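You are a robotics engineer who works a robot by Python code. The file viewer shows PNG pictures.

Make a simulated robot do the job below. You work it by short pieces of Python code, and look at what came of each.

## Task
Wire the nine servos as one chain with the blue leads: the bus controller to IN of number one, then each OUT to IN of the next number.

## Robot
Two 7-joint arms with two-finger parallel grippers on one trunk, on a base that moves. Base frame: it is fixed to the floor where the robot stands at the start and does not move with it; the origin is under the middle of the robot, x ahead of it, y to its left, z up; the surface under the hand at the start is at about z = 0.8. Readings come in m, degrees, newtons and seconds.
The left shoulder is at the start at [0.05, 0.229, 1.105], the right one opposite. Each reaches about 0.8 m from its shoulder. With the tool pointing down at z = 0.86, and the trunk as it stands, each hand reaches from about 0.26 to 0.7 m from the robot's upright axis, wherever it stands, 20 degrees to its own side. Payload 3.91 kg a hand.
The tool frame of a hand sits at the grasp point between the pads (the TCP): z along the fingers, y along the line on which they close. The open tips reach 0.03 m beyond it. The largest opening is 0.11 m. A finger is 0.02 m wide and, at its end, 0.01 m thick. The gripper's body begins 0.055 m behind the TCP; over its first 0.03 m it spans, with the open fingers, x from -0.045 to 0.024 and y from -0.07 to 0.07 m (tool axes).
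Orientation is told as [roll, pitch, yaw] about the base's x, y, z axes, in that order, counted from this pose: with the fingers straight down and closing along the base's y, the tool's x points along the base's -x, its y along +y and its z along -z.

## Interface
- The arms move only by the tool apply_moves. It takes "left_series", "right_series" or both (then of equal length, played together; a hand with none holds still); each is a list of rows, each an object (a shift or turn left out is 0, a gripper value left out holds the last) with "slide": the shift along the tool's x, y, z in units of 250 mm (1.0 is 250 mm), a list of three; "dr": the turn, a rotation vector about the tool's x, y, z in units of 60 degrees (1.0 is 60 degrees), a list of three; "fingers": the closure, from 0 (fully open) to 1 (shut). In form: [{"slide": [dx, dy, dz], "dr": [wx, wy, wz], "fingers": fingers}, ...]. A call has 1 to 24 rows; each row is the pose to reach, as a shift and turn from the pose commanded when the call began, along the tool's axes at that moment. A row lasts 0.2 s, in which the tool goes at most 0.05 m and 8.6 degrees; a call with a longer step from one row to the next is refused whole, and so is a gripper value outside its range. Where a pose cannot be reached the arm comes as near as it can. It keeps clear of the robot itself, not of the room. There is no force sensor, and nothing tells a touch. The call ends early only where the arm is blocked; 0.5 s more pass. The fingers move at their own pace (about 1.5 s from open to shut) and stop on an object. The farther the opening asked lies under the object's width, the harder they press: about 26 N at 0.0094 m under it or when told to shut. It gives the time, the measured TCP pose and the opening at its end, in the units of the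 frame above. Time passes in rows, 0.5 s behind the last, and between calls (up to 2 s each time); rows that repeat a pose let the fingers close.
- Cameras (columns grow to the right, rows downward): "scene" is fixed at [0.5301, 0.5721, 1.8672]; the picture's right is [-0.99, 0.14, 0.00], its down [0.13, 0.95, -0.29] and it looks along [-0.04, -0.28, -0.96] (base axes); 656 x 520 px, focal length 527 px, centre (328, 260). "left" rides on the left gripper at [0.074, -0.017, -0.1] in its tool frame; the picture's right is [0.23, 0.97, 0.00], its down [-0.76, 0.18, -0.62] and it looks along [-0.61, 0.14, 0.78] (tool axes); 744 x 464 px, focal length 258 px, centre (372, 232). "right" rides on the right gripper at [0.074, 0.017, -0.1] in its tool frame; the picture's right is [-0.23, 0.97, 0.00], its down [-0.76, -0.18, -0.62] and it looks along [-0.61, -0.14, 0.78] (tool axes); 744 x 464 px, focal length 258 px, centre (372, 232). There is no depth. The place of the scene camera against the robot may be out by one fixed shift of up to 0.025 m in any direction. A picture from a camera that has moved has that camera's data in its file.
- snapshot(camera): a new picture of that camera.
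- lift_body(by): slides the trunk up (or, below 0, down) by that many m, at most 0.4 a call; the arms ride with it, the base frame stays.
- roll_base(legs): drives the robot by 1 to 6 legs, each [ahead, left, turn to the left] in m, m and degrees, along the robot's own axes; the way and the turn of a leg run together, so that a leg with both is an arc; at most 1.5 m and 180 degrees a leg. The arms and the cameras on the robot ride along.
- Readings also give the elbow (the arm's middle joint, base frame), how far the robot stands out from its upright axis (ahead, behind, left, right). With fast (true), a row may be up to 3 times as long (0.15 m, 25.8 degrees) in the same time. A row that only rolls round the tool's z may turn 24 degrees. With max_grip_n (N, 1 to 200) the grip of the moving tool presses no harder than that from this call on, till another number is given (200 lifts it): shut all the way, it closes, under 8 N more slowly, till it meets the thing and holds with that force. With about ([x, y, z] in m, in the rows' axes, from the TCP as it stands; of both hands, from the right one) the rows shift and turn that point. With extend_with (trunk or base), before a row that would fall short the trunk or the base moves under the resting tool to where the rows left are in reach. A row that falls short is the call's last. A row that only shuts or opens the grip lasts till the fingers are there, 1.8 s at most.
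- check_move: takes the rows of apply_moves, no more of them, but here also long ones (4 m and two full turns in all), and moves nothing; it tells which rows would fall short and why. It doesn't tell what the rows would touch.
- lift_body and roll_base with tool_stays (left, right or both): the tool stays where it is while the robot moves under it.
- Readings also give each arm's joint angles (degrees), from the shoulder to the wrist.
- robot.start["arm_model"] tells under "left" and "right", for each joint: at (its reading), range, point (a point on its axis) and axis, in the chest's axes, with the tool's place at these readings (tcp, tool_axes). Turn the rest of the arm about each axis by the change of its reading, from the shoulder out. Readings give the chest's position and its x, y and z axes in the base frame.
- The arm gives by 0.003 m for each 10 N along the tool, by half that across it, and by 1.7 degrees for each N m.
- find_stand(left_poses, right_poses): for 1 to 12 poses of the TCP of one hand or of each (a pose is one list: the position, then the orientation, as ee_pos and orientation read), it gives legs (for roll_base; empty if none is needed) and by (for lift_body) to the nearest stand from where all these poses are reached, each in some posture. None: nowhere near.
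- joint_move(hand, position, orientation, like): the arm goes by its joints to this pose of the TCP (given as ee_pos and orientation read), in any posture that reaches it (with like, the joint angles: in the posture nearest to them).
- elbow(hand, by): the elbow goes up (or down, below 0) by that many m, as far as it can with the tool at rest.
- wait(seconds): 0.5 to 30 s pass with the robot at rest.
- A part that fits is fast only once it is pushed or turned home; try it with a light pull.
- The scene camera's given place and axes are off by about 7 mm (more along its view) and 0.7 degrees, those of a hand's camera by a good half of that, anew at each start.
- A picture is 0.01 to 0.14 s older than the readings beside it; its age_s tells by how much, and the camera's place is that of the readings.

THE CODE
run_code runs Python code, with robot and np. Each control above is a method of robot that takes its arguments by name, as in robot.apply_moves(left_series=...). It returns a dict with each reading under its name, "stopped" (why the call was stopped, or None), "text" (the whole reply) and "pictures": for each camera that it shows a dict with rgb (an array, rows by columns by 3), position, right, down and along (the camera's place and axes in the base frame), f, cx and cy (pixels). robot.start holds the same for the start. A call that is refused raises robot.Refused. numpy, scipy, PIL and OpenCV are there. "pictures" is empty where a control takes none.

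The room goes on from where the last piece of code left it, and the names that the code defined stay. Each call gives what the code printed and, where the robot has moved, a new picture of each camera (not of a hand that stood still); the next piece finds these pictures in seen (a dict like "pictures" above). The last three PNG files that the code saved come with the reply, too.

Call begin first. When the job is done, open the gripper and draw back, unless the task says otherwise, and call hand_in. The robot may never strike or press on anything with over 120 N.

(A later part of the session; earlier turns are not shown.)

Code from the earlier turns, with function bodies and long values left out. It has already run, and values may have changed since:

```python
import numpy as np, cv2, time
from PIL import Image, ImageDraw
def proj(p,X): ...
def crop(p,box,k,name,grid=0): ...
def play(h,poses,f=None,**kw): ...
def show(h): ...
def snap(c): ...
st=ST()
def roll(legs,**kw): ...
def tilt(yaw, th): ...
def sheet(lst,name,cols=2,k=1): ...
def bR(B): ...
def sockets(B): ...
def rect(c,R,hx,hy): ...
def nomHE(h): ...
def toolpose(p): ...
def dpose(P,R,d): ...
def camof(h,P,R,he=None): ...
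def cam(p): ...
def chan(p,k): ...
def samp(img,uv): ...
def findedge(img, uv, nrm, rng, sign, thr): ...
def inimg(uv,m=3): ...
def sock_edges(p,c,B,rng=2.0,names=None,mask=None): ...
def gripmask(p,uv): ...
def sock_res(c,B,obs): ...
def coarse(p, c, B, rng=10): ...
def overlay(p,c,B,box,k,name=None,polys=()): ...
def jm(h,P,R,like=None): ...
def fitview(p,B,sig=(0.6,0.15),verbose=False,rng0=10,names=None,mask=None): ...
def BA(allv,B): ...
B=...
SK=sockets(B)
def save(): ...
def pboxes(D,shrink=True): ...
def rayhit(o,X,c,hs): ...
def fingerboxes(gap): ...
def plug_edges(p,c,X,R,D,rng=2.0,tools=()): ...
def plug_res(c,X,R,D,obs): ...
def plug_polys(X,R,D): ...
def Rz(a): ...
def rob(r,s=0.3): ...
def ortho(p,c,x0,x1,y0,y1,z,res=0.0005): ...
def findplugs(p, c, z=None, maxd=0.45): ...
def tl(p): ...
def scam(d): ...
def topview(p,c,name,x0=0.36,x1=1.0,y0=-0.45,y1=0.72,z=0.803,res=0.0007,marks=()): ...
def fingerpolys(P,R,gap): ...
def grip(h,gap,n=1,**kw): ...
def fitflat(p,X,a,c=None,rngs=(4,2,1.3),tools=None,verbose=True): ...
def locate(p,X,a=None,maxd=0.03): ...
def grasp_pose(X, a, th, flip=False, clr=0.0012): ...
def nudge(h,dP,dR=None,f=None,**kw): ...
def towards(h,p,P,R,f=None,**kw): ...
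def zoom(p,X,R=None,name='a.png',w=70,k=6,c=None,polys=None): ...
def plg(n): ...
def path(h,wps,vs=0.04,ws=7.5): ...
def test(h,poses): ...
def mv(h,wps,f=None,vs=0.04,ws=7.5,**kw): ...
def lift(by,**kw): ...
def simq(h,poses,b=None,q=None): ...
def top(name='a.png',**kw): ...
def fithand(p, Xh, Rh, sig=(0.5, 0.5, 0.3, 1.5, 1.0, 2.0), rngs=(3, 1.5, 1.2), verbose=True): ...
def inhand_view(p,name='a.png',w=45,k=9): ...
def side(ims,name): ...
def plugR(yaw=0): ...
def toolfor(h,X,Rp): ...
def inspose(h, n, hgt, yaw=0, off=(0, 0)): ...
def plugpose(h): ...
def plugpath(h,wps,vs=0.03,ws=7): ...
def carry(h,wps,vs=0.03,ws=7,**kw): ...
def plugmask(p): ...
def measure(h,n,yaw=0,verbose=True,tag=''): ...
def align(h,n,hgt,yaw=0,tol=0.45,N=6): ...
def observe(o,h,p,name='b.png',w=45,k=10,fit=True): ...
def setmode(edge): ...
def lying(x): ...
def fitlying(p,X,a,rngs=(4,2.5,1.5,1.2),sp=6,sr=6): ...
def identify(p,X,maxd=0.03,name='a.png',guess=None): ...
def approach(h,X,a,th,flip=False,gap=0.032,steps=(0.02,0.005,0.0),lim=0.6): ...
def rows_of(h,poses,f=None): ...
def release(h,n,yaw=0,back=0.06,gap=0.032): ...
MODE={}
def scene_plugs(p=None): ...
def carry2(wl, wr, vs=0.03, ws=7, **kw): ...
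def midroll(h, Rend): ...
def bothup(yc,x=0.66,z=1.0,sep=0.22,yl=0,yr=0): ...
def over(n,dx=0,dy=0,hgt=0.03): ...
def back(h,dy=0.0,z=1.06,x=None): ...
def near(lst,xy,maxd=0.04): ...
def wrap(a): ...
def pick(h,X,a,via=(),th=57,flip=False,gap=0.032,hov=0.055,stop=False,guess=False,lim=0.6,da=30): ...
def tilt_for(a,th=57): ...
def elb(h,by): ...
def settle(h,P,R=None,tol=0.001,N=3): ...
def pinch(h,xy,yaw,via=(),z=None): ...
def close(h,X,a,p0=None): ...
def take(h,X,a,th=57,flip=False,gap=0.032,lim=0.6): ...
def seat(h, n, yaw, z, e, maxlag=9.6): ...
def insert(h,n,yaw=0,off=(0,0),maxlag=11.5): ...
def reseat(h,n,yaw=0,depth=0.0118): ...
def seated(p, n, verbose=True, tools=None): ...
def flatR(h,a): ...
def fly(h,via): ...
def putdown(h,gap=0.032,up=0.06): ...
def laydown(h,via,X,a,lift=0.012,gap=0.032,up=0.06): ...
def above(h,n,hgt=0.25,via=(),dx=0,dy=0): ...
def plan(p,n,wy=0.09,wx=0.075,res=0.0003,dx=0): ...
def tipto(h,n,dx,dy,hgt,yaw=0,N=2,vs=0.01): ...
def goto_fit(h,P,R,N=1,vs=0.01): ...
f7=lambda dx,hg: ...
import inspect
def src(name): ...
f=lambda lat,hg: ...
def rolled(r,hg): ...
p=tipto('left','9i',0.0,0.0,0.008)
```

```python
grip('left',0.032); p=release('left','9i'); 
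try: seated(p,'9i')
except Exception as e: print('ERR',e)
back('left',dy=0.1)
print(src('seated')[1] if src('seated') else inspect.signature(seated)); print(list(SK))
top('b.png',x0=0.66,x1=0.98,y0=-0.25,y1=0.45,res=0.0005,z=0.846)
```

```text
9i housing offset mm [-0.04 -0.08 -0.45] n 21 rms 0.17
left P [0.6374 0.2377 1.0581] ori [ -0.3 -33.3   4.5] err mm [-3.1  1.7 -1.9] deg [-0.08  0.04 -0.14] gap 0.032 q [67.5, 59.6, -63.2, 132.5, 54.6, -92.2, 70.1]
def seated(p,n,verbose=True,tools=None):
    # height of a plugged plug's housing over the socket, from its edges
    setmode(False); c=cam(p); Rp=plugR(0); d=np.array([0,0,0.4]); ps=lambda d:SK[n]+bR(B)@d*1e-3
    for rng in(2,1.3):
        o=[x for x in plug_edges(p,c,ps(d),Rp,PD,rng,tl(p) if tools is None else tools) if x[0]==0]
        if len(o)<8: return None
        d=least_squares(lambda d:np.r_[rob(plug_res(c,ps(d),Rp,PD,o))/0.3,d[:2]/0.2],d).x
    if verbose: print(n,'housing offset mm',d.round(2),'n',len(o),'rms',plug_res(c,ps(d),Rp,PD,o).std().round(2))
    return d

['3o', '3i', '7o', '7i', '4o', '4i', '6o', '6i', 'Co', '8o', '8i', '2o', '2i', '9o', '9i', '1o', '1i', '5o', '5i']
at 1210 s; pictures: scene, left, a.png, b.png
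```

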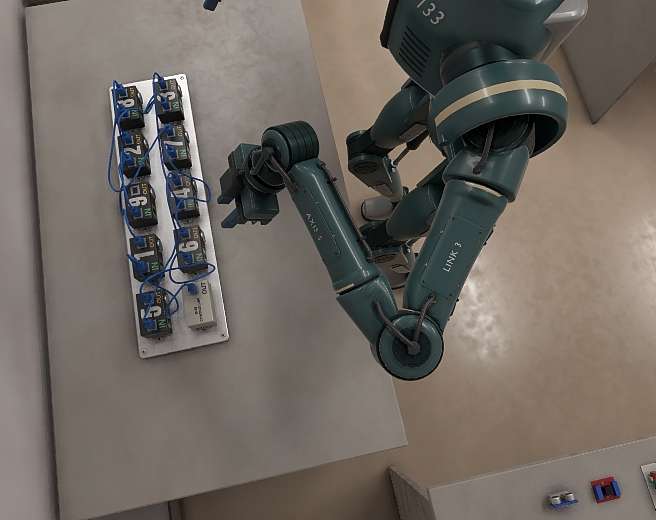

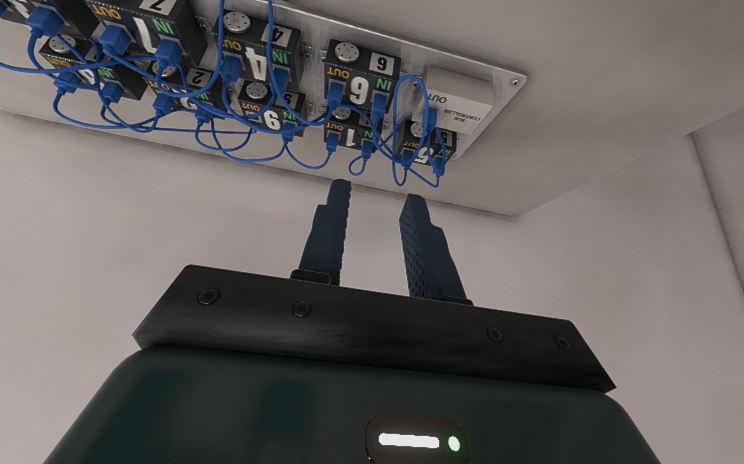

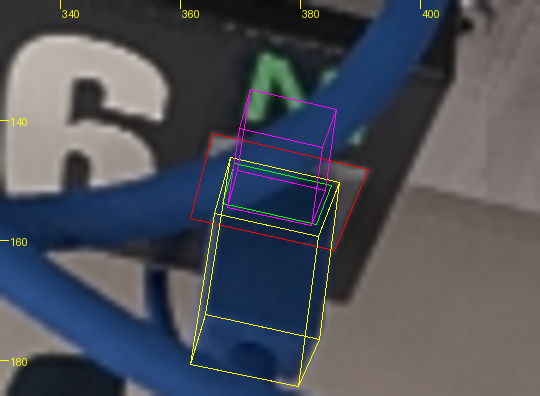

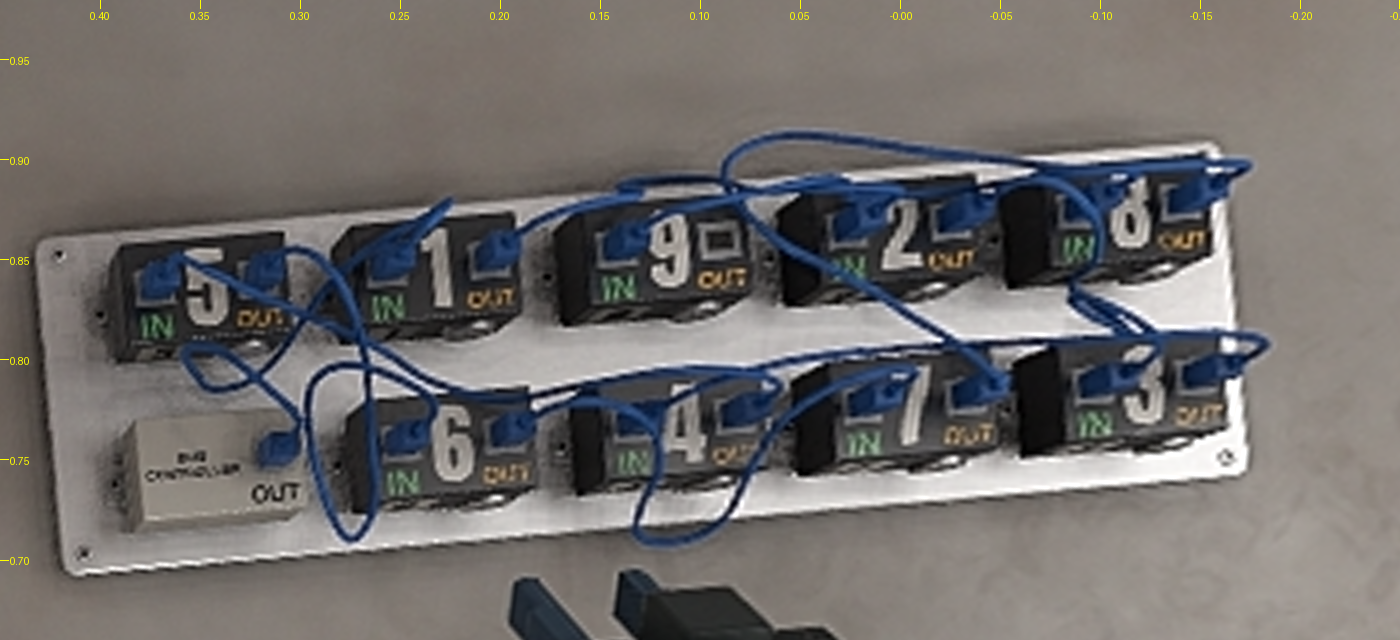

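```python
R=tilt(B['yaw'],33); res={n:[] for n in SK if n!='9o'}; views=[]
def scan(h,ys,x):
    for y in ys:
        mv(h,[([x-0.084*y,y,0.995],R)]); p=snap(h); fitview(p,B,sig=(0.45,0.06),rng0=0); views.append(p)
        for n in res:
            uv=proj(cam(p),SK[n])
            if abs(SK[n][1]-y)<0.085 and 15<uv[1]<230:
                d=seated(p,n,verbose=False)
                if d is not None: res[n].append((round(float(d[2]),1),len(views)-1))
scan('left',[0.36,0.30,0.24,0.18,0.12],0.80)
back('left',dy=0.14)
scan('right',[-0.14,-0.08,-0.02,0.04],0.80)
back('right',dy=-0.24)
order=['Co','1i','1o','2i','2o','3i','3o','4i','4o','5i','5o','6i','6o','7i','7o','8i','8o','9i']
for n in order: print(n,[r[0] for r in res[n]])
M=Image.new('RGB',(6*240,3*260))
for k,n in enumerate(order):
    vs_=[r for r in res[n]]; m=np.median([r[0] for r in vs_]); i=min(vs_,key=lambda r:abs(r[0]-0.7))[1]; p=views[i]
    u,v=proj(cam(p),SK[n]+[0,0,0.008]); im=crop(p,(int(u-30),int(v-32),int(u+30),int(v+33)),4,None).rotate(180)
    ImageDraw.Draw(im).text((4,4),n,fill='yellow'); M.paste(im,(240*(k%6),260*(k//6)))
M.save('a.png')
```

```text
left P [0.771  0.3608 0.9961] ori [ -0.2 -33.    5. ] err mm [1.2 0.8 1.1] deg [-0.17 -0.01  0.07] gap 0.032 q [63.3, 60.4, -64.6, 96.9, 56.3, -67.6, 41.8]
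left P [0.7756 0.3006 0.9952] ori [ -0.1 -33.1   5. ] err mm [0.8 0.6 0.2] deg [-0.07 -0.11  0.12] gap 0.032 q [65.6, 53.2, -67.3, 98.5, 51.5, -72.4, 49.8]
left P [0.7808 0.2414 0.9956] ori [  0. -33.   5.] err mm [1.  1.4 0.6] deg [ 0.   -0.    0.18] gap 0.032 q [66.5, 44.9, -68.1, 98.1, 47.5, -77.5, 55.5]
left P [0.7854 0.1801 0.9951] ori [ -0.1 -33.    5. ] err mm [0.5 0.1 0.1] deg [-0.08 -0.01  0.12] gap 0.032 q [67.5, 35.5, -69.2, 95.4, 43.9, -81.8, 60.2]
left P [0.7898 0.121  0.9942] ori [ -0.1 -33.    4.9] err mm [-0.1  1.  -0.8] deg [-0.08 -0.01  0.02] gap 0.032 q [68.7, 26.3, -71.3, 90.6, 41.2, -84.0, 64.0]
left P [0.6414 0.2623 1.0609] ori [ -0.2 -33.1   4.9] err mm [0.9 2.3 0.9] deg [-0.16 -0.11 -0.03] gap 0.032 q [63.7, 63.5, -58.9, 131.8, 55.4, -90.0, 66.1]
right P [ 0.812  -0.1404  0.9932] ori [ -0.1 -32.9   5.2] err mm [ 0.2 -0.4 -1.8] deg [-0.09  0.09  0.32] gap 0.0319 q [64.1, 30.7, -62.8, 87.8, 44.0, -77.7, 44.6]
right P [ 0.8088 -0.0794  0.9958] ori [ -0.1 -33.1   5.1] err mm [2.1 0.6 0.8] deg [-0.07 -0.11  0.22] gap 0.0319 q [65.1, 22.3, -64.4, 85.2, 40.2, -80.7, 49.3]
right P [ 0.8045 -0.0201  0.9942] ori [ -0.1 -33.1   5. ] err mm [ 2.8 -0.1 -0.8] deg [-0.07 -0.11  0.12] gap 0.0319 q [67.3, 13.8, -67.4, 80.5, 38.2, -82.1, 53.7]
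right P [0.7973 0.0389 0.9939] ori [  0.  -33.    5.1] err mm [ 0.7 -1.1 -1.1] deg [0.   0.   0.28] gap 0.0319 q [68.2, 4.5, -68.5, 73.8, 35.5, -83.1, 56.4]
right P [ 0.641  -0.2023  1.0614] ori [ -0.  -33.1   5.1] err mm [ 0.5 -2.3  1.4] deg [ 0.01 -0.1   0.28] gap 0.0319 q [56.4, 55.9, -49.6, 131.8, 54.4, -93.4, 56.9]
Co [0.5]
1i [0.5, 0.7, 0.7]
1o [1.4, 1.3]
2i [0.9, 0.8]
2o [0.5, 0.6, 0.7]
3i []
3o []
4i []
4o []
5i [0.5, 0.3]
5o [0.8, 0.6, -0.0]
6i [0.9]
6o [0.4]
7i []
7o []
8i [1.0, 0.8, 0.6]
8o [0.6, 0.4]
9i [0.8, 0.7]
numpy/_core/fromnumeric.py:3860: RuntimeWarning: Mean of empty slice.
  return _methods._mean(a, axis=axis, dtype=dtype,
numpy/_core/_methods.py:144: RuntimeWarning: invalid value encountered in scalar divide
  ret = ret.dtype.type(ret / rcount)
Traceback (most recent call last):
  File "code145", line 18, in <module>
    vs_=[r for r in res[n]]; m=np.median([r[0] for r in vs_]); i=min(vs_,key=lambda r:abs(r[0]-0.7))[1]; p=views[i]
                                                                 ~~~^^^^^^^^^^^^^^^^^^^^^^^^^^^^^^^^
ValueError: min() iterable argument is empty
at 1223 s; pictures: scene, right, left
```

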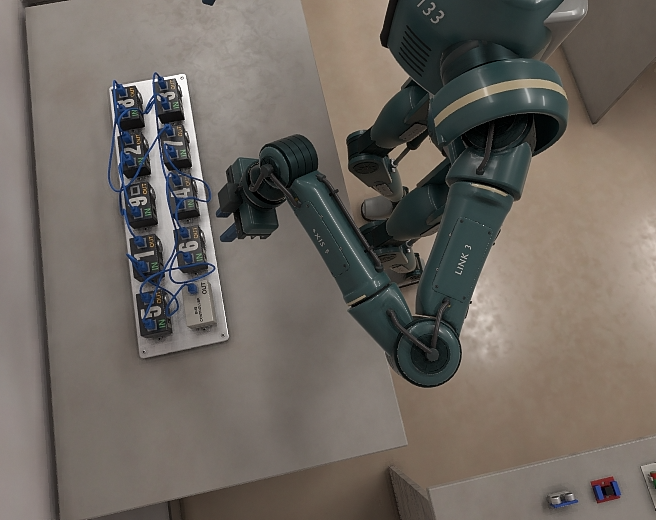

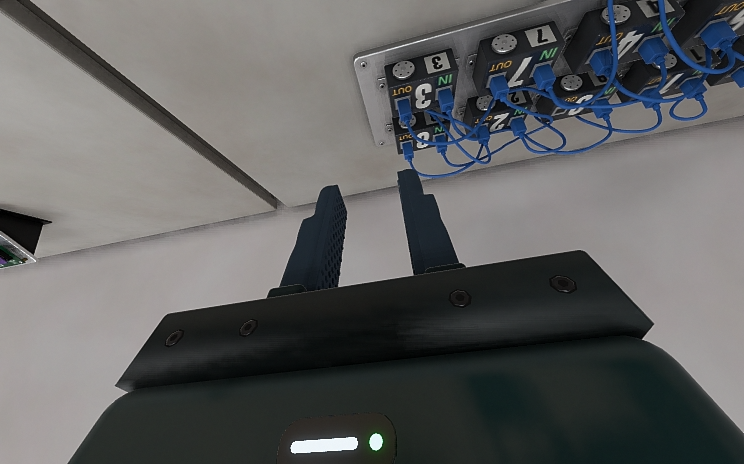

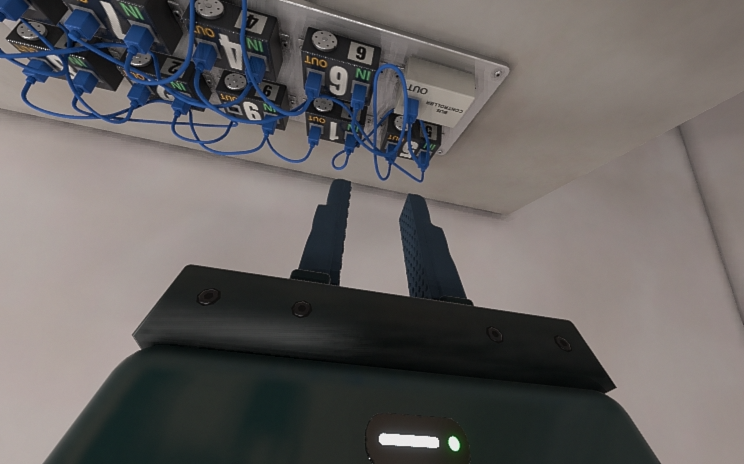

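```python
def scan(h,ys,x,z):
    for y in ys:
        mv(h,[([x-0.084*y,y,z],R)]); p=snap(h); fitview(p,B,sig=(0.45,0.06),rng0=0); views.append(p)
        for n in res:
            uv=proj(cam(p),SK[n])
            if abs(SK[n][1]-y)<0.085 and 15<uv[1]<230:
                d=seated(p,n,verbose=False)
                if d is not None: res[n].append((round(float(d[2]),1),len(views)-1))
scan('left',[0.33,0.27,0.21,0.15,0.10],0.735,0.975)
back('left',dy=0.16)
scan('right',[-0.14,-0.08,-0.02,0.04],0.735,0.975)
back('right',dy=-0.24)
for n in order: print(n,[r[0] for r in res[n]])
M=Image.new('RGB',(6*240,3*260))
for k,n in enumerate(order):
    vs_=[r for r in res[n]]; m=np.median([r[0] for r in vs_]); i=min(vs_,key=lambda r:abs(r[0]-m))[1]; p=views[i]
    u,v=proj(cam(p),SK[n]+[0,0,0.008]); im=crop(p,(int(u-30),int(v-32),int(u+30),int(v+33)),4,None).rotate(180)
    ImageDraw.Draw(im).text((4,4),n,fill='yellow'); M.paste(im,(240*(k%6),260*(k//6)))
M.save('a.png')
```

```text
left P [0.7071 0.3316 0.9737] ori [ -0.2 -33.    5. ] err mm [-0.2  1.6 -1.3] deg [-0.17 -0.01  0.07] gap 0.032 q [55.9, 66.3, -63.9, 112.9, 50.0, -68.7, 53.4]
left P [0.7114 0.2708 0.9736] ori [  0.1 -33.1   5. ] err mm [-0.9  0.8 -1.4] deg [ 0.09 -0.09  0.23] gap 0.032 q [58.3, 57.1, -66.4, 113.9, 44.9, -76.0, 60.6]
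left P [0.717  0.2107 0.9758] ori [  0.1 -33.    5.1] err mm [-0.4  0.7  0.8] deg [0.08 0.01 0.33] gap 0.032 q [59.5, 46.5, -67.6, 112.4, 40.8, -83.1, 65.7]
left P [0.7213 0.1503 0.9764] ori [  0.1 -33.    5.1] err mm [-1.1  0.3  1.4] deg [0.08 0.01 0.33] gap 0.032 q [62.2, 36.5, -70.3, 109.2, 38.4, -88.2, 70.2]
left P [0.7275 0.1013 0.9746] ori [  0.  -33.    5.1] err mm [ 0.9  1.3 -0.4] deg [0.   0.   0.28] gap 0.032 q [63.1, 27.4, -71.5, 103.9, 36.1, -91.0, 72.4]
left P [0.6402 0.2606 1.0596] ori [ -0.2 -33.1   5. ] err mm [-0.3  0.6 -0.4] deg [-0.16 -0.11  0.07] gap 0.032 q [61.3, 62.6, -55.8, 132.0, 55.0, -91.6, 65.5]
right P [ 0.7467 -0.14    0.9722] ori [ -0.  -33.2   5. ] err mm [-0.1  0.  -2.8] deg [ 0.02 -0.2   0.18] gap 0.0319 q [55.7, 36.5, -60.5, 104.3, 39.1, -82.2, 51.5]
right P [ 0.7426 -0.0805  0.9733] ori [ -0.  -33.2   5. ] err mm [ 0.9 -0.5 -1.7] deg [ 0.02 -0.2   0.18] gap 0.0319 q [56.9, 27.1, -62.9, 101.7, 34.8, -86.6, 56.0]
right P [ 0.7367 -0.0192  0.9736] ori [ -0.1 -33.2   5. ] err mm [ 0.   0.8 -1.4] deg [-0.07 -0.21  0.12] gap 0.0319 q [59.4, 17.7, -66.3, 97.0, 32.2, -89.5, 60.4]
right P [0.7326 0.0399 0.9728] ori [ -0.1 -33.    5. ] err mm [ 1.  -0.1 -2.2] deg [-0.08 -0.01  0.12] gap 0.0319 q [60.2, 8.0, -68.2, 90.4, 29.1, -91.1, 63.1]
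right P [ 0.641  -0.199   1.0587] ori [  0.1 -33.1   5.2] err mm [ 0.5  1.  -1.3] deg [ 0.09 -0.09  0.43] gap 0.0319 q [52.2, 53.2, -45.0, 131.7, 52.3, -96.2, 55.1]
Co [0.5, 0.4, 0.4]
1i [0.5, 0.7, 0.7, 1.4, 0.8, 1.0]
1o [1.4, 1.3, 1.6, 1.8, 0.3]
2i [0.9, 0.8, 0.4, 1.6, -0.9]
2o [0.5, 0.6, 0.7, 1.0, 0.8, 0.9]
3i [0.5, 0.4, 0.4]
3o [0.5, 0.4]
4i [0.8, 0.7, 0.8]
4o [0.6, 0.7, 0.6]
5i [0.5, 0.3, -0.4]
5o [0.8, 0.6, -0.0, 1.1, 1.3]
6i [0.9, 0.7, 0.9, 0.9]
6o [0.4, 1.0, 0.9, 0.8]
7i [0.9, 0.7, 0.9]
7o [0.5, 0.4, 0.5]
8i [1.0, 0.8, 0.6, 1.2, 1.0, 0.6]
8o [0.6, 0.4, 0.1, 0.9]
9i [0.8, 0.7, 1.1, 1.2, 1.3]
at 1237 s; pictures: scene, a.png
```

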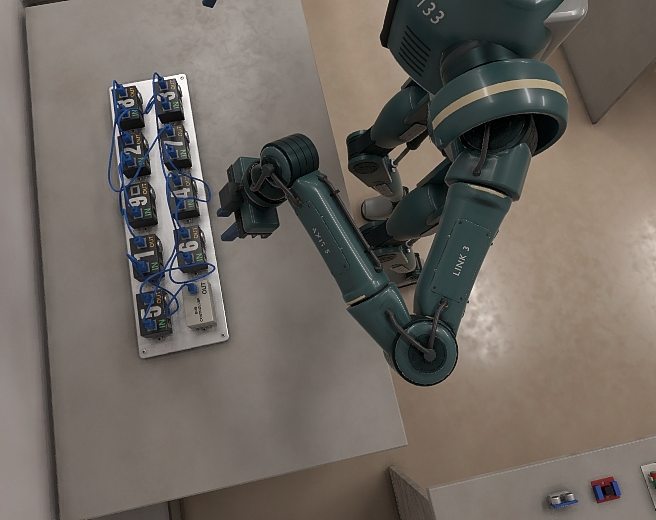

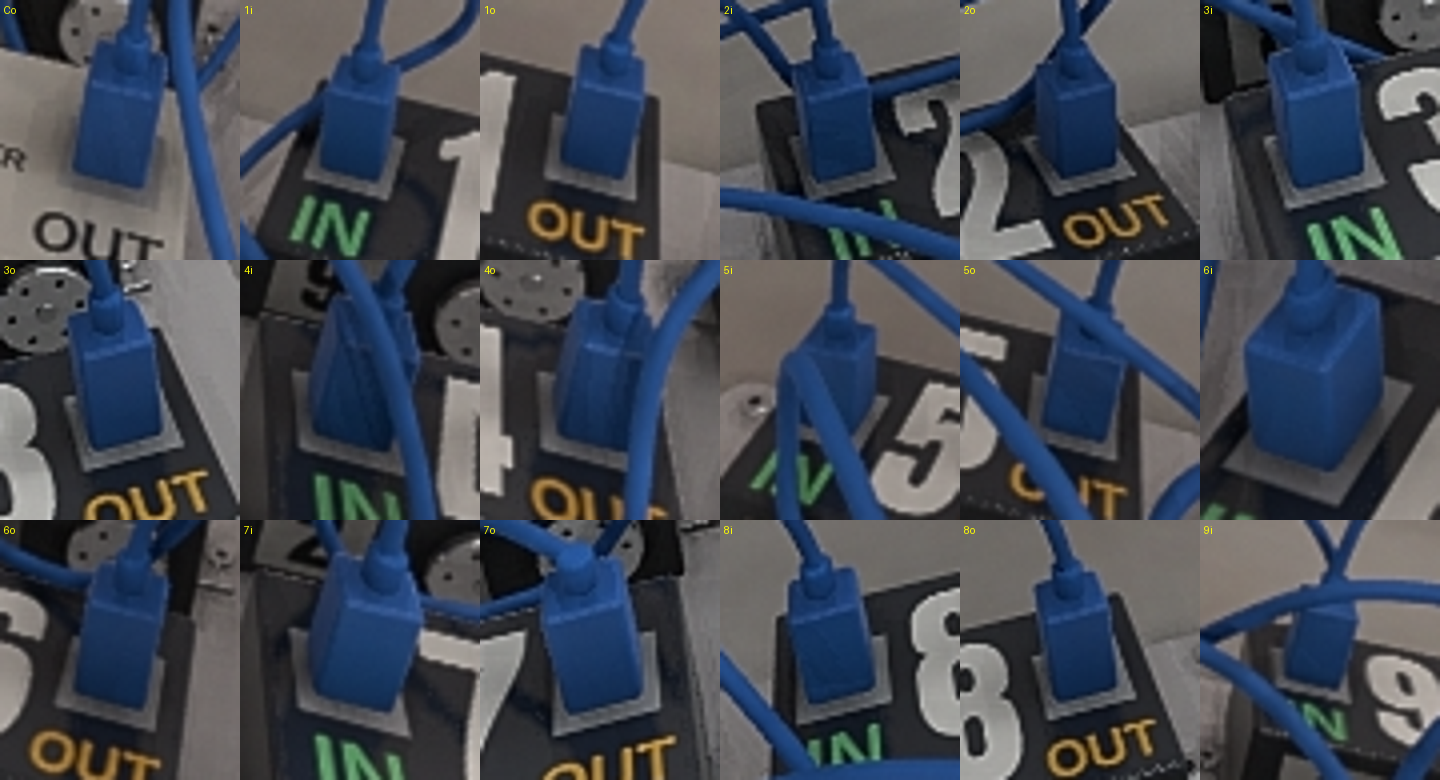

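```python
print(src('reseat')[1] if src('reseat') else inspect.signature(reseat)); print(src('seat')[1] if src('seat') else '')
setmode(False)
P,Rr=inspose('left','1o',-0.012); P=P-Rr[:,2]*0.075
mv('left',[(P+[-0.02,0,0.05],Rr),(P,Rr)],vs=0.025)
for k,dy in enumerate((0,0.02)):
    if dy: nudge('left',np.array([0,dy,0]))
    p=snap('left'); fitview(p,B,sig=(0.45,0.06),rng0=0)
    for n in ('1o','1i','9i'): seated(p,n)
    if k==0: zoom(p,SK['1o']+[0,0,0.0006],plugR(0),'a.png',w=35,k=10)
crop(p,(300,90,480,210),6,None).rotate(180).save('b.png')
```

```text
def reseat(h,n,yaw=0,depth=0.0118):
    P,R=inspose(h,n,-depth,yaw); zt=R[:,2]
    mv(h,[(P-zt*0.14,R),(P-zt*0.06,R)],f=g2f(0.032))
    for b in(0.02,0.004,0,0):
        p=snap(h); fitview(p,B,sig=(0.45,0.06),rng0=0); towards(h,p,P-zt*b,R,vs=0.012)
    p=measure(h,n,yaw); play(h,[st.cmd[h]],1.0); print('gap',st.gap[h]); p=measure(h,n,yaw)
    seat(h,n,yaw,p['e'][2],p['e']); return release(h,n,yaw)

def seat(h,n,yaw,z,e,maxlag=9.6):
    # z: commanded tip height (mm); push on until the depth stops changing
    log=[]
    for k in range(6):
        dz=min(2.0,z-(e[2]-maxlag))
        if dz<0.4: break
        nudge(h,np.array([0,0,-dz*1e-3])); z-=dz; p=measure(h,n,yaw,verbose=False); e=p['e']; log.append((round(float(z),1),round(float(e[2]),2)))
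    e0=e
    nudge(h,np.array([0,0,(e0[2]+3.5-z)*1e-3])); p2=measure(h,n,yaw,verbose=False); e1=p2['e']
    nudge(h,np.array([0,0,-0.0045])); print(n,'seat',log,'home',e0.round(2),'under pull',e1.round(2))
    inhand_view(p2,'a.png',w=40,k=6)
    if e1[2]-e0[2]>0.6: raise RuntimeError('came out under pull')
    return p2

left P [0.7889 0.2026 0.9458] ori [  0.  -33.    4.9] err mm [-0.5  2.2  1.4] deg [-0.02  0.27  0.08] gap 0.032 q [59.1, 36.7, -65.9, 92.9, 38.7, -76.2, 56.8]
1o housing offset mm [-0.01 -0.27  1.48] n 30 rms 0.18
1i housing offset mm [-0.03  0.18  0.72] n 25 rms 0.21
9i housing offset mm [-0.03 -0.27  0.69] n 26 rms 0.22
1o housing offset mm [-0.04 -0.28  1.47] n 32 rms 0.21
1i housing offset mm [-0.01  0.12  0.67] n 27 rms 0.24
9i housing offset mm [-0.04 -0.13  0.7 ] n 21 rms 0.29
at 1240 s; pictures: scene, left, a.png, b.png
```

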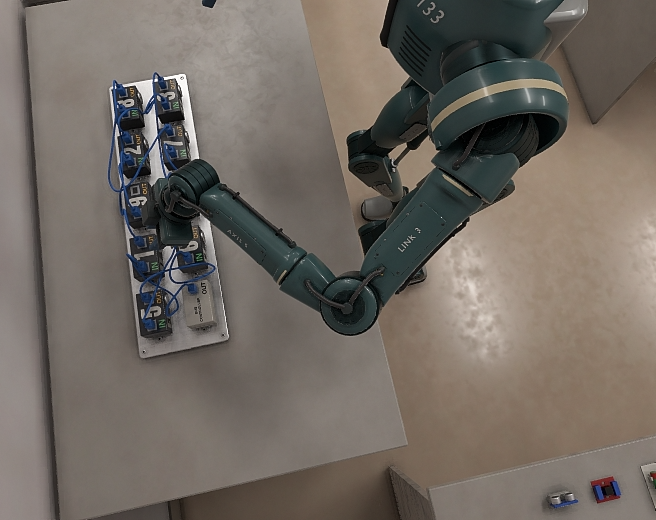

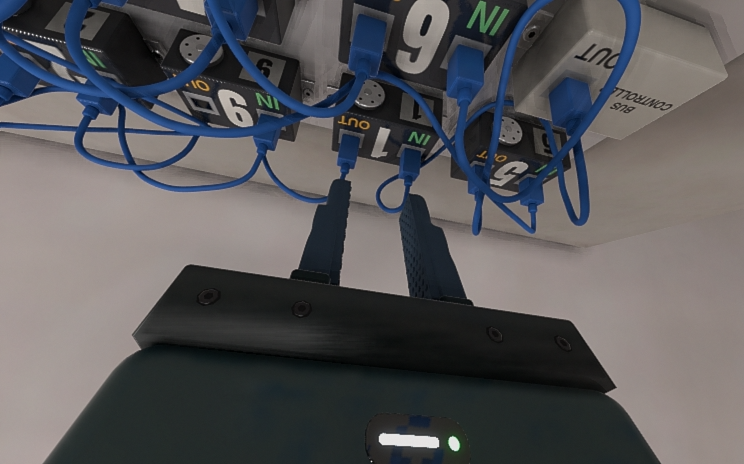

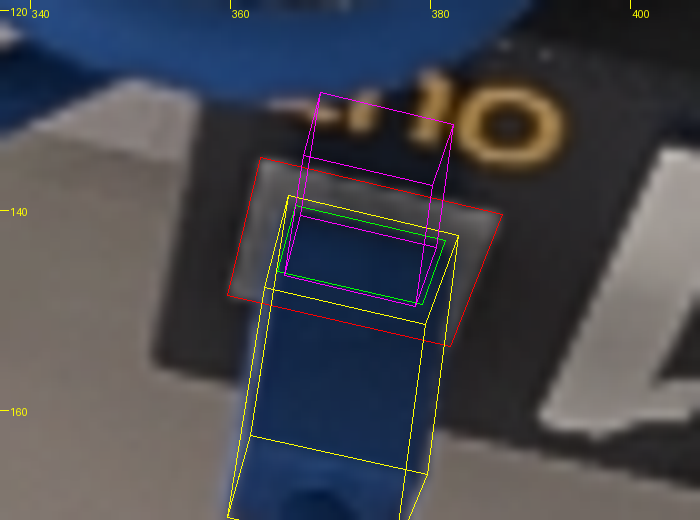

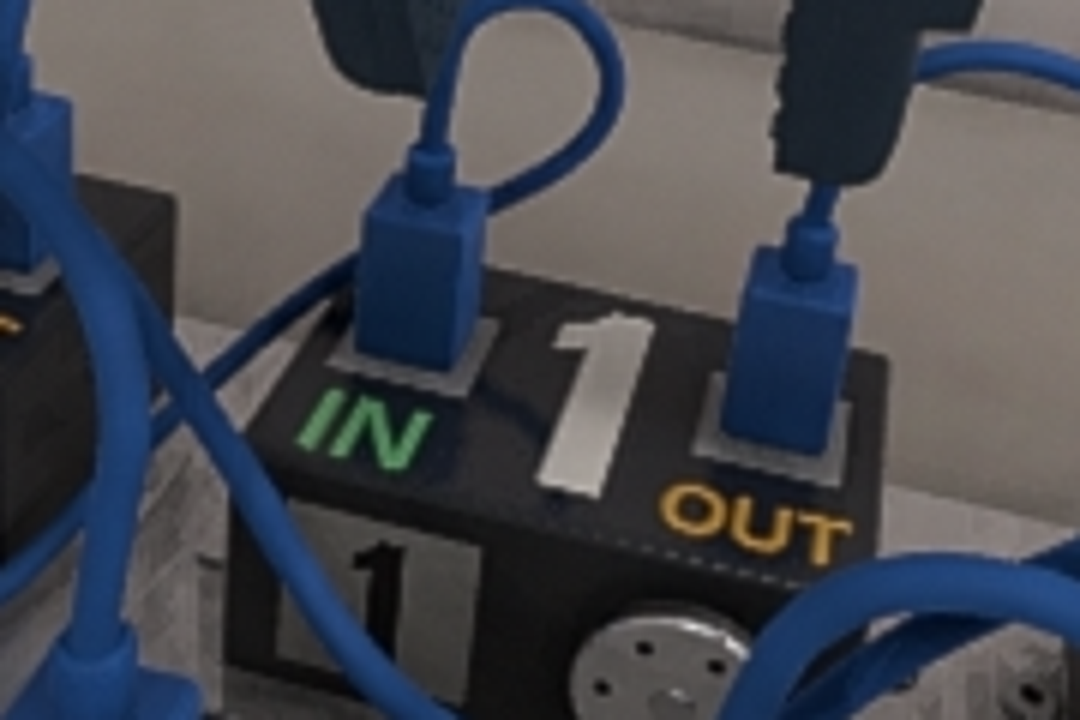

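```python
MODE['left']=False; setmode(False)
try:
    p=reseat('left','1o',depth=0.0114)
    for n in ('1o','1i','9i'): seated(p,n)
except Exception as e: print('ERR',e)
```

```text
left P [0.7966 0.2011 0.9324] ori [  0.  -32.9   5. ] err mm [-1.   0.  -0.1] deg [-0.03  0.37  0.18] gap 0.032 q [58.6, 35.4, -66.3, 89.9, 37.9, -74.3, 56.2]
 1o tip mm [ -0.56   0.28 -12.17] deg [0.4 0.2 0.1] n 126 d [-0.   0.4 -0.4]
gap 0.0138
 1o tip mm [ -0.55   0.24 -12.28] deg [0.4 0.2 0.1] n 126 d [-0.   0.4 -0.4]
1o seat [(-14.3, -12.27), (-16.3, -12.29), (-18.3, -12.29), (-20.3, -13.08), (-22.3, -13.09), (-22.7, -13.11)] home [ -0.39   0.11 -13.11] under pull [ -0.6    0.09 -12.96]
1o housing offset mm [-0.01 -0.07  0.76] n 29 rms 0.24
1i housing offset mm [-0.05  0.19  0.65] n 28 rms 0.28
9i housing offset mm [-0.04 -0.18  0.76] n 25 rms 0.23
at 1252 s; pictures: scene, left, a.png
```

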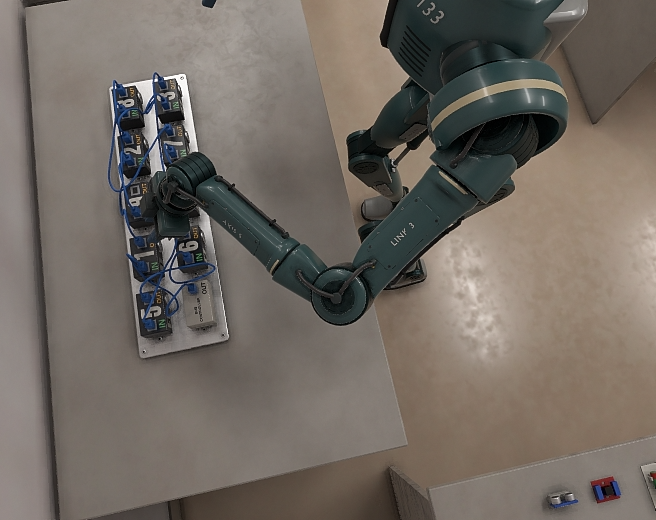

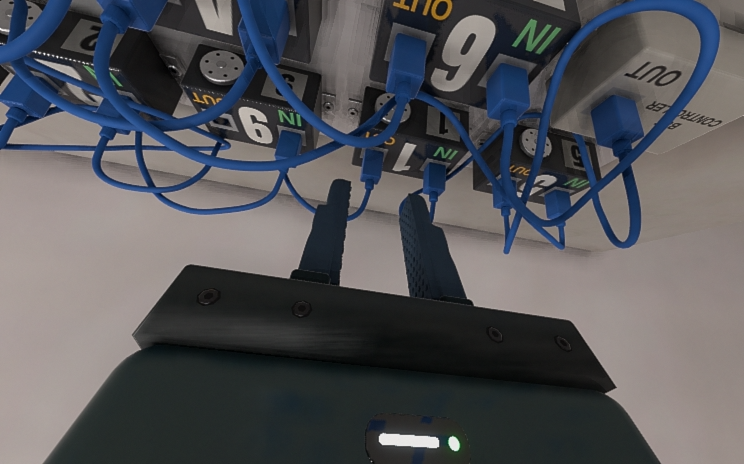

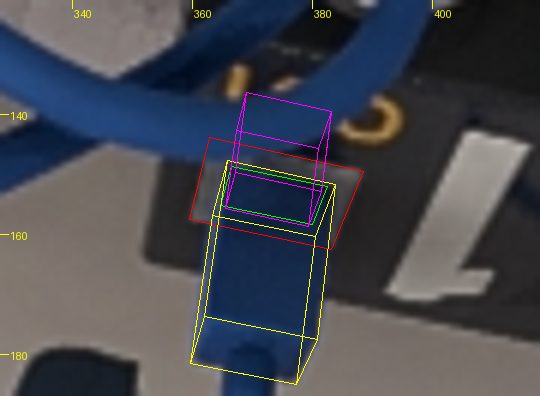

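```python
def closeup(h,n,dys,ns,b=0.085):
    P,Rr=inspose(h,n,-0.012); P=P-Rr[:,2]*b
    P0=st.cmd[h][0]
    mv(h,[([P0[0]-0.01,P0[1],max(P0[2],1.0)],None),([P[0]-0.01,P[1]+dys[0],1.0],Rr)],vs=0.03)
    ims=[]
    for dy in dys:
        mv(h,[(P+[0,dy,0],Rr)],vs=0.02); p=snap(h); fitview(p,B,sig=(0.45,0.06),rng0=0)
        for m in ns:
            seated(p,m); ims.append(zoom(p,SK[m]+[0,0,0.0006],plugR(0),'t.png',w=28,k=5) and None or Image.open('t.png').copy())
    return ims
ims=closeup('left','5o',[0.0,0.03,0.065],['5o','5i'])
back('left',dy=-0.08)
ims+=closeup('right','8i',[-0.02,0.02],['8o','8i','2o'])
ims+=closeup('right','2i',[-0.025,0.0,0.02],['2o','2i'])
back('right',dy=-0.24)
w,h_=ims[0].size; M=Image.new('RGB',(6*w,3*h_))
for k,im in enumerate(ims[:18]): M.paste(im,(w*(k%6),h_*(k//6)))
M.save('a.png')
```

```text
left P [0.7665 0.3147 0.9991] ori [ -0.1 -33.4   4.6] err mm [ 2.3 -0.6 -0.9] deg [-0.07 -0.13 -0.28] gap 0.0321 q [59.8, 55.1, -59.5, 100.8, 50.7, -74.0, 46.4]
left P [0.7749 0.3156 0.9525] ori [  0.  -33.3   4.7] err mm [ 0.7  0.3 -0.3] deg [ 0.   -0.03 -0.12] gap 0.0321 q [55.6, 53.1, -61.1, 96.6, 46.8, -68.3, 46.6]
5o housing offset mm [ 0.03 -0.13  0.78] n 20 rms 0.21
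5i housing offset mm [-0.1   0.14  0.81] n 18 rms 0.32
left P [0.7744 0.3465 0.9511] ori [  0.  -33.3   4.7] err mm [ 0.2  1.2 -1.7] deg [ 0.   -0.03 -0.12] gap 0.0321 q [55.6, 56.6, -61.5, 94.9, 49.9, -64.7, 43.1]
5o housing offset mm [-0.03 -0.29  0.41] n 20 rms 0.18
5i housing offset mm [ 0.02 -0.13  0.65] n 25 rms 0.25
left P [0.7752 0.3823 0.9532] ori [  0.  -33.3   4.7] err mm [1.  2.  0.4] deg [ 0.   -0.03 -0.12] gap 0.0321 q [55.0, 59.7, -60.2, 92.4, 53.5, -61.9, 38.0]
5o housing offset mm [-0.01 -0.12  0.69] n 23 rms 0.23
5i housing offset mm [-0.01 -0.01  0.59] n 25 rms 0.2
left P [0.6411 0.3016 1.0614] ori [  0.  -33.4   4.6] err mm [0.6 1.3 1.4] deg [ 0.01 -0.13 -0.22] gap 0.0321 q [61.3, 71.1, -55.8, 130.7, 58.5, -84.2, 60.0]
right P [ 0.8003 -0.1156  0.9984] ori [ -0.1 -32.8   4.9] err mm [ 0.2 -0.5 -1.6] deg [-0.08 -0.07  0.02] gap 0.0319 q [60.0, 26.2, -56.5, 90.2, 38.6, -83.9, 44.3]
right P [ 0.8099 -0.1135  0.9528] ori [ -0.1 -32.7   4.9] err mm [-0.2  1.6 -0.2] deg [-0.09  0.03  0.02] gap 0.0319 q [56.5, 24.6, -58.0, 84.9, 35.5, -77.5, 43.5]
8o housing offset mm [0.01 0.17 0.26] n 21 rms 0.13
8i housing offset mm [-0.03  0.28  1.  ] n 23 rms 0.17
2o housing offset mm [ 0.03 -0.03  0.62] n 24 rms 0.17
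right P [ 0.8137 -0.0732  0.9514] ori [ -0.1 -32.8   4.9] err mm [ 3.6  1.9 -1.6] deg [-0.08 -0.07  0.02] gap 0.0319 q [57.7, 18.7, -59.3, 81.4, 32.9, -78.7, 45.7]
8o housing offset mm [0.04 0.11 0.28] n 22 rms 0.34
8i housing offset mm [0.06 0.21 0.4 ] n 16 rms 0.26
2o housing offset mm [ 0.   -0.11  0.62] n 29 rms 0.17
right P [ 0.7926 -0.0021  1.0005] ori [ -0.1 -32.8   4.9] err mm [2.2 2.6 0.5] deg [-0.08 -0.07  0.02] gap 0.0319 q [63.1, 9.6, -60.9, 81.8, 32.2, -87.7, 51.8]
right P [ 0.7995 -0.0027  0.9514] ori [ -0.1 -32.8   4.9] err mm [-0.9  2.  -1.6] deg [-0.08 -0.07  0.02] gap 0.0319 q [59.4, 9.2, -62.4, 77.2, 29.4, -81.2, 51.0]
2o housing offset mm [-0.01 -0.09  0.66] n 27 rms 0.2
2i housing offset mm [-0.07  0.2   0.91] n 27 rms 0.17
right P [0.7991 0.0219 0.9517] ori [ -0.2 -32.8   4.9] err mm [-1.3  1.6 -1.3] deg [-0.16 -0.08 -0.03] gap 0.0319 q [60.5, 5.4, -64.2, 73.7, 28.8, -80.8, 52.7]
2o housing offset mm [ 0.02 -0.02  0.74] n 24 rms 0.16
2i housing offset mm [0.03 0.2  0.81] n 25 rms 0.19
right P [0.8001 0.0419 0.9535] ori [ -0.1 -32.8   4.9] err mm [-0.3  1.6  0.5] deg [-0.08 -0.07  0.02] gap 0.0319 q [61.2, 1.9, -64.5, 70.1, 28.0, -80.3, 53.2]
2o housing offset mm [-0.03 -0.07  0.73] n 25 rms 0.17
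2i housing offset mm [0.05 0.27 0.82] n 24 rms 0.27
right P [ 0.64   -0.1978  1.0619] ori [ -0.1 -32.9   5. ] err mm [-0.5  1.9  1.9] deg [-0.07 -0.17  0.12] gap 0.0319 q [48.8, 49.8, -40.2, 131.5, 50.6, -100.0, 52.9]
at 1269 s; pictures: scene, left, t.png, a.png
```

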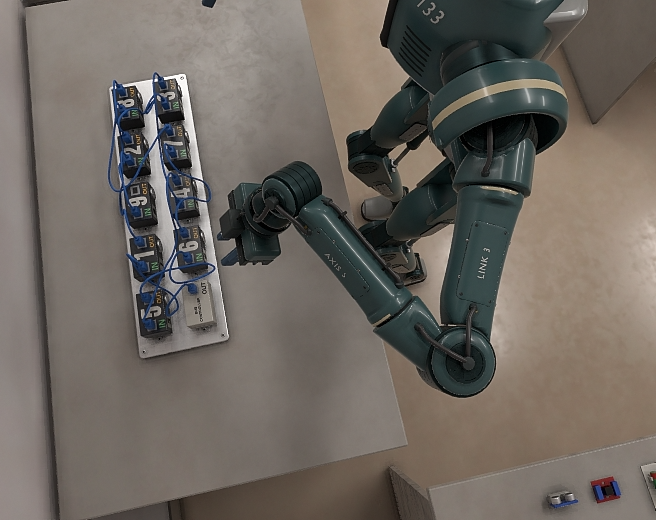

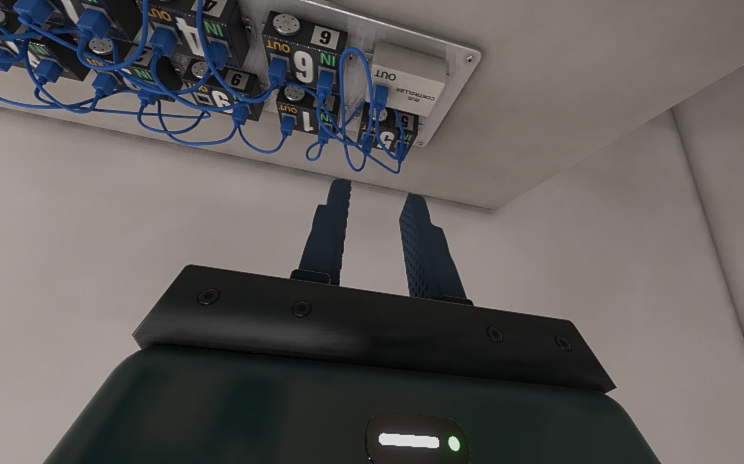

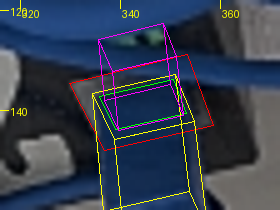

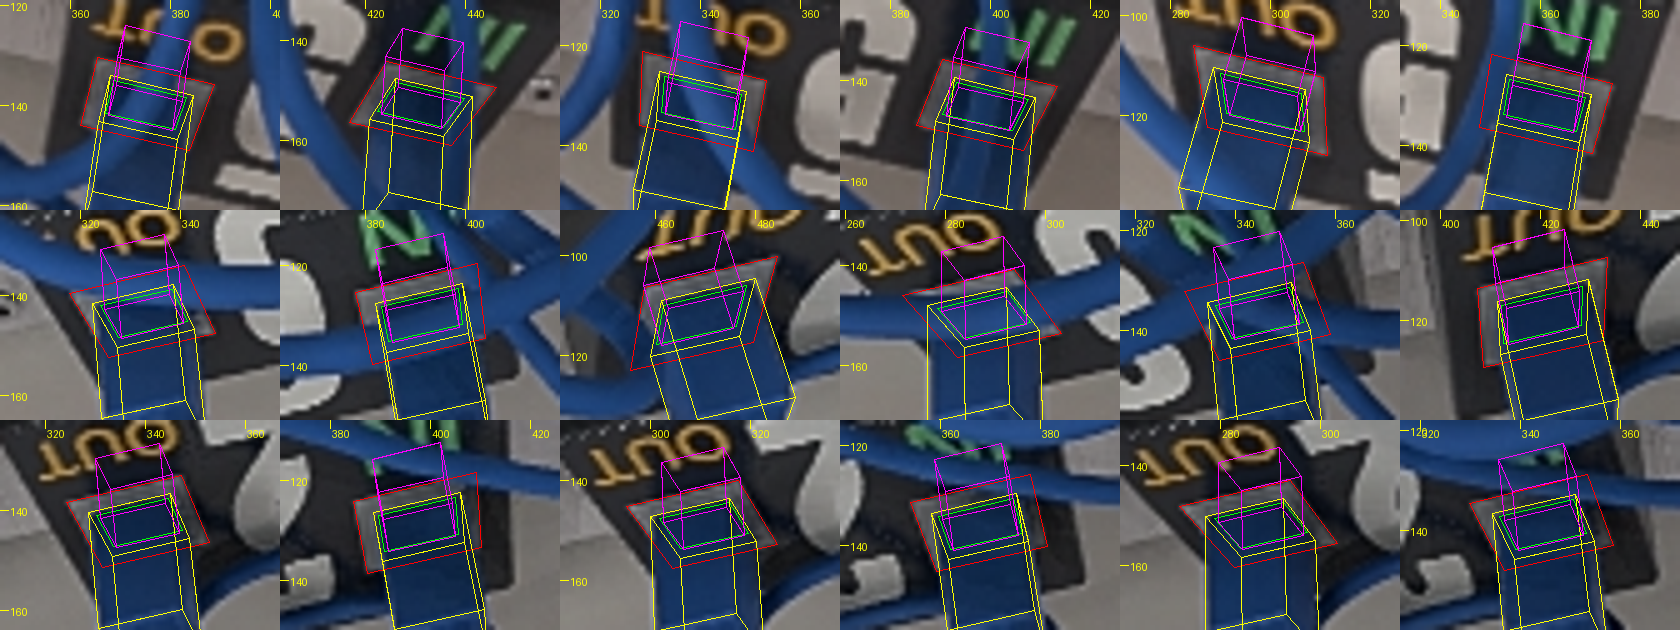

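```python
for h in('left','right'): play(h,[st.cmd[h]],0.0)
roll([[-0.18,0,0]]); print(st.base,st.gap); show('left'); show('right')
r=robot.wait(seconds=2)
top('a.png',x0=0.66,x1=0.98,y0=-0.25,y1=0.45,res=0.0005,z=0.846)
```

```text
[ 0.0159  0.0113 -0.2   ] {'left': 0.1094, 'right': 0.1102}
left P [0.4573 0.3007 1.0628] ori [ -0.1 -33.3   4.7] err mm [0. 0. 0.] deg [0. 0. 0.] gap 0.1094 q [61.2, 71.2, -55.8, 130.6, 58.6, -84.0, 59.8]
right P [ 0.4577 -0.1981  1.0612] ori [ -0.1 -32.8   5. ] err mm [0. 0. 0.] deg [0. 0. 0.] gap 0.1102 q [48.9, 49.6, -40.3, 131.3, 50.6, -100.2, 53.0]
at 1275 s; pictures: scene, right, left, a.png
```

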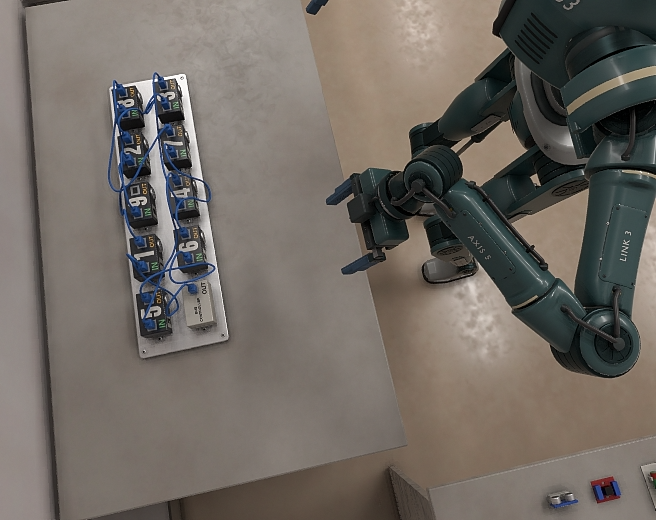

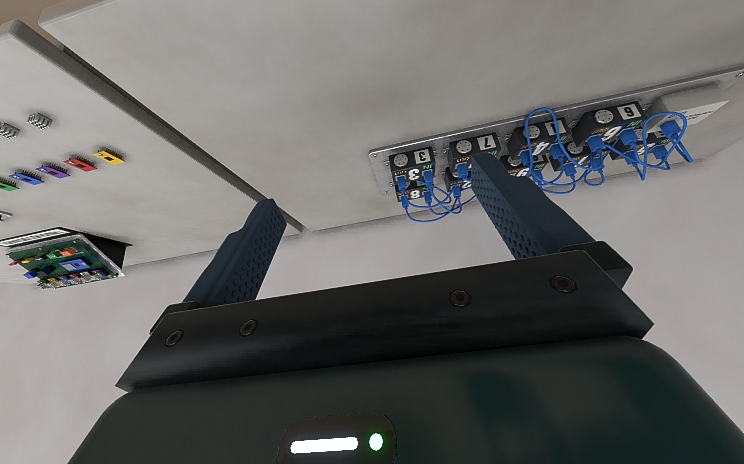

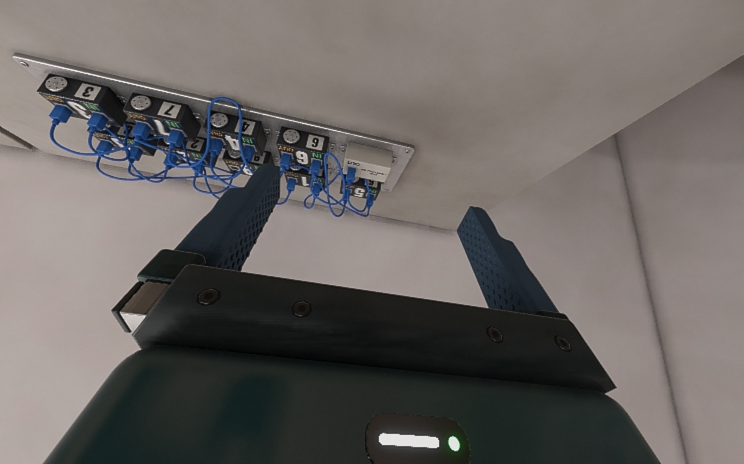

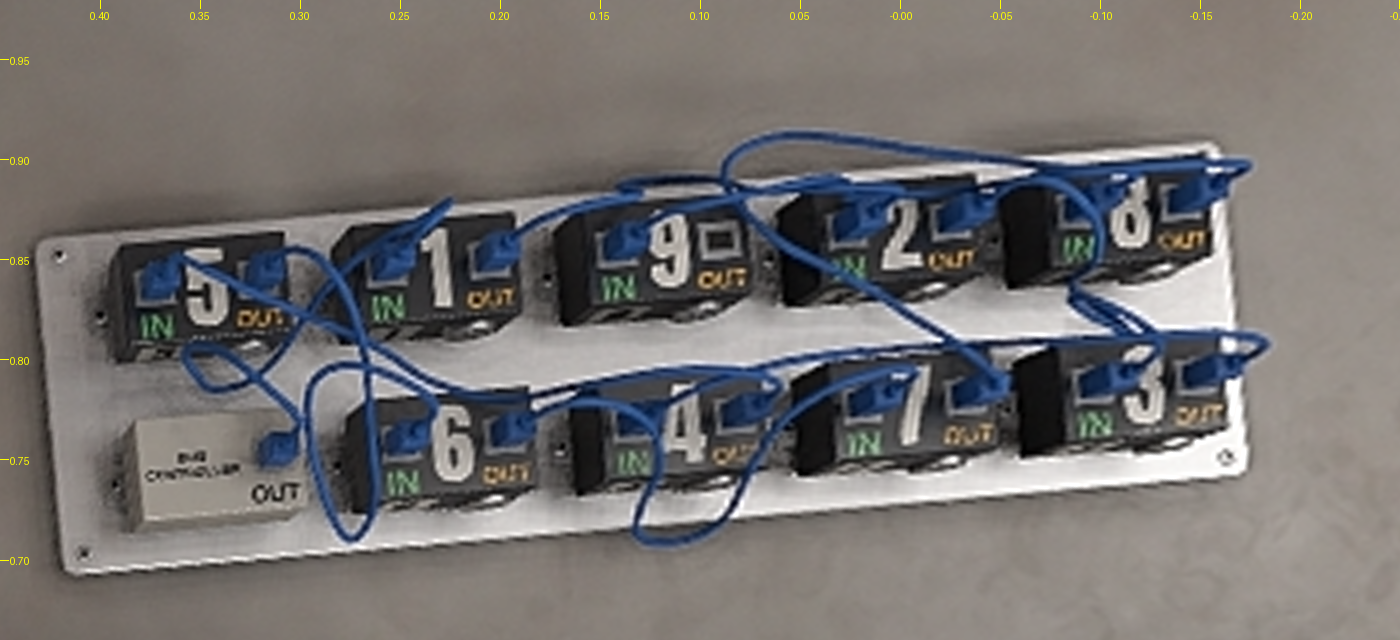

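Request:
hand_in()

```text
Handed in.
```

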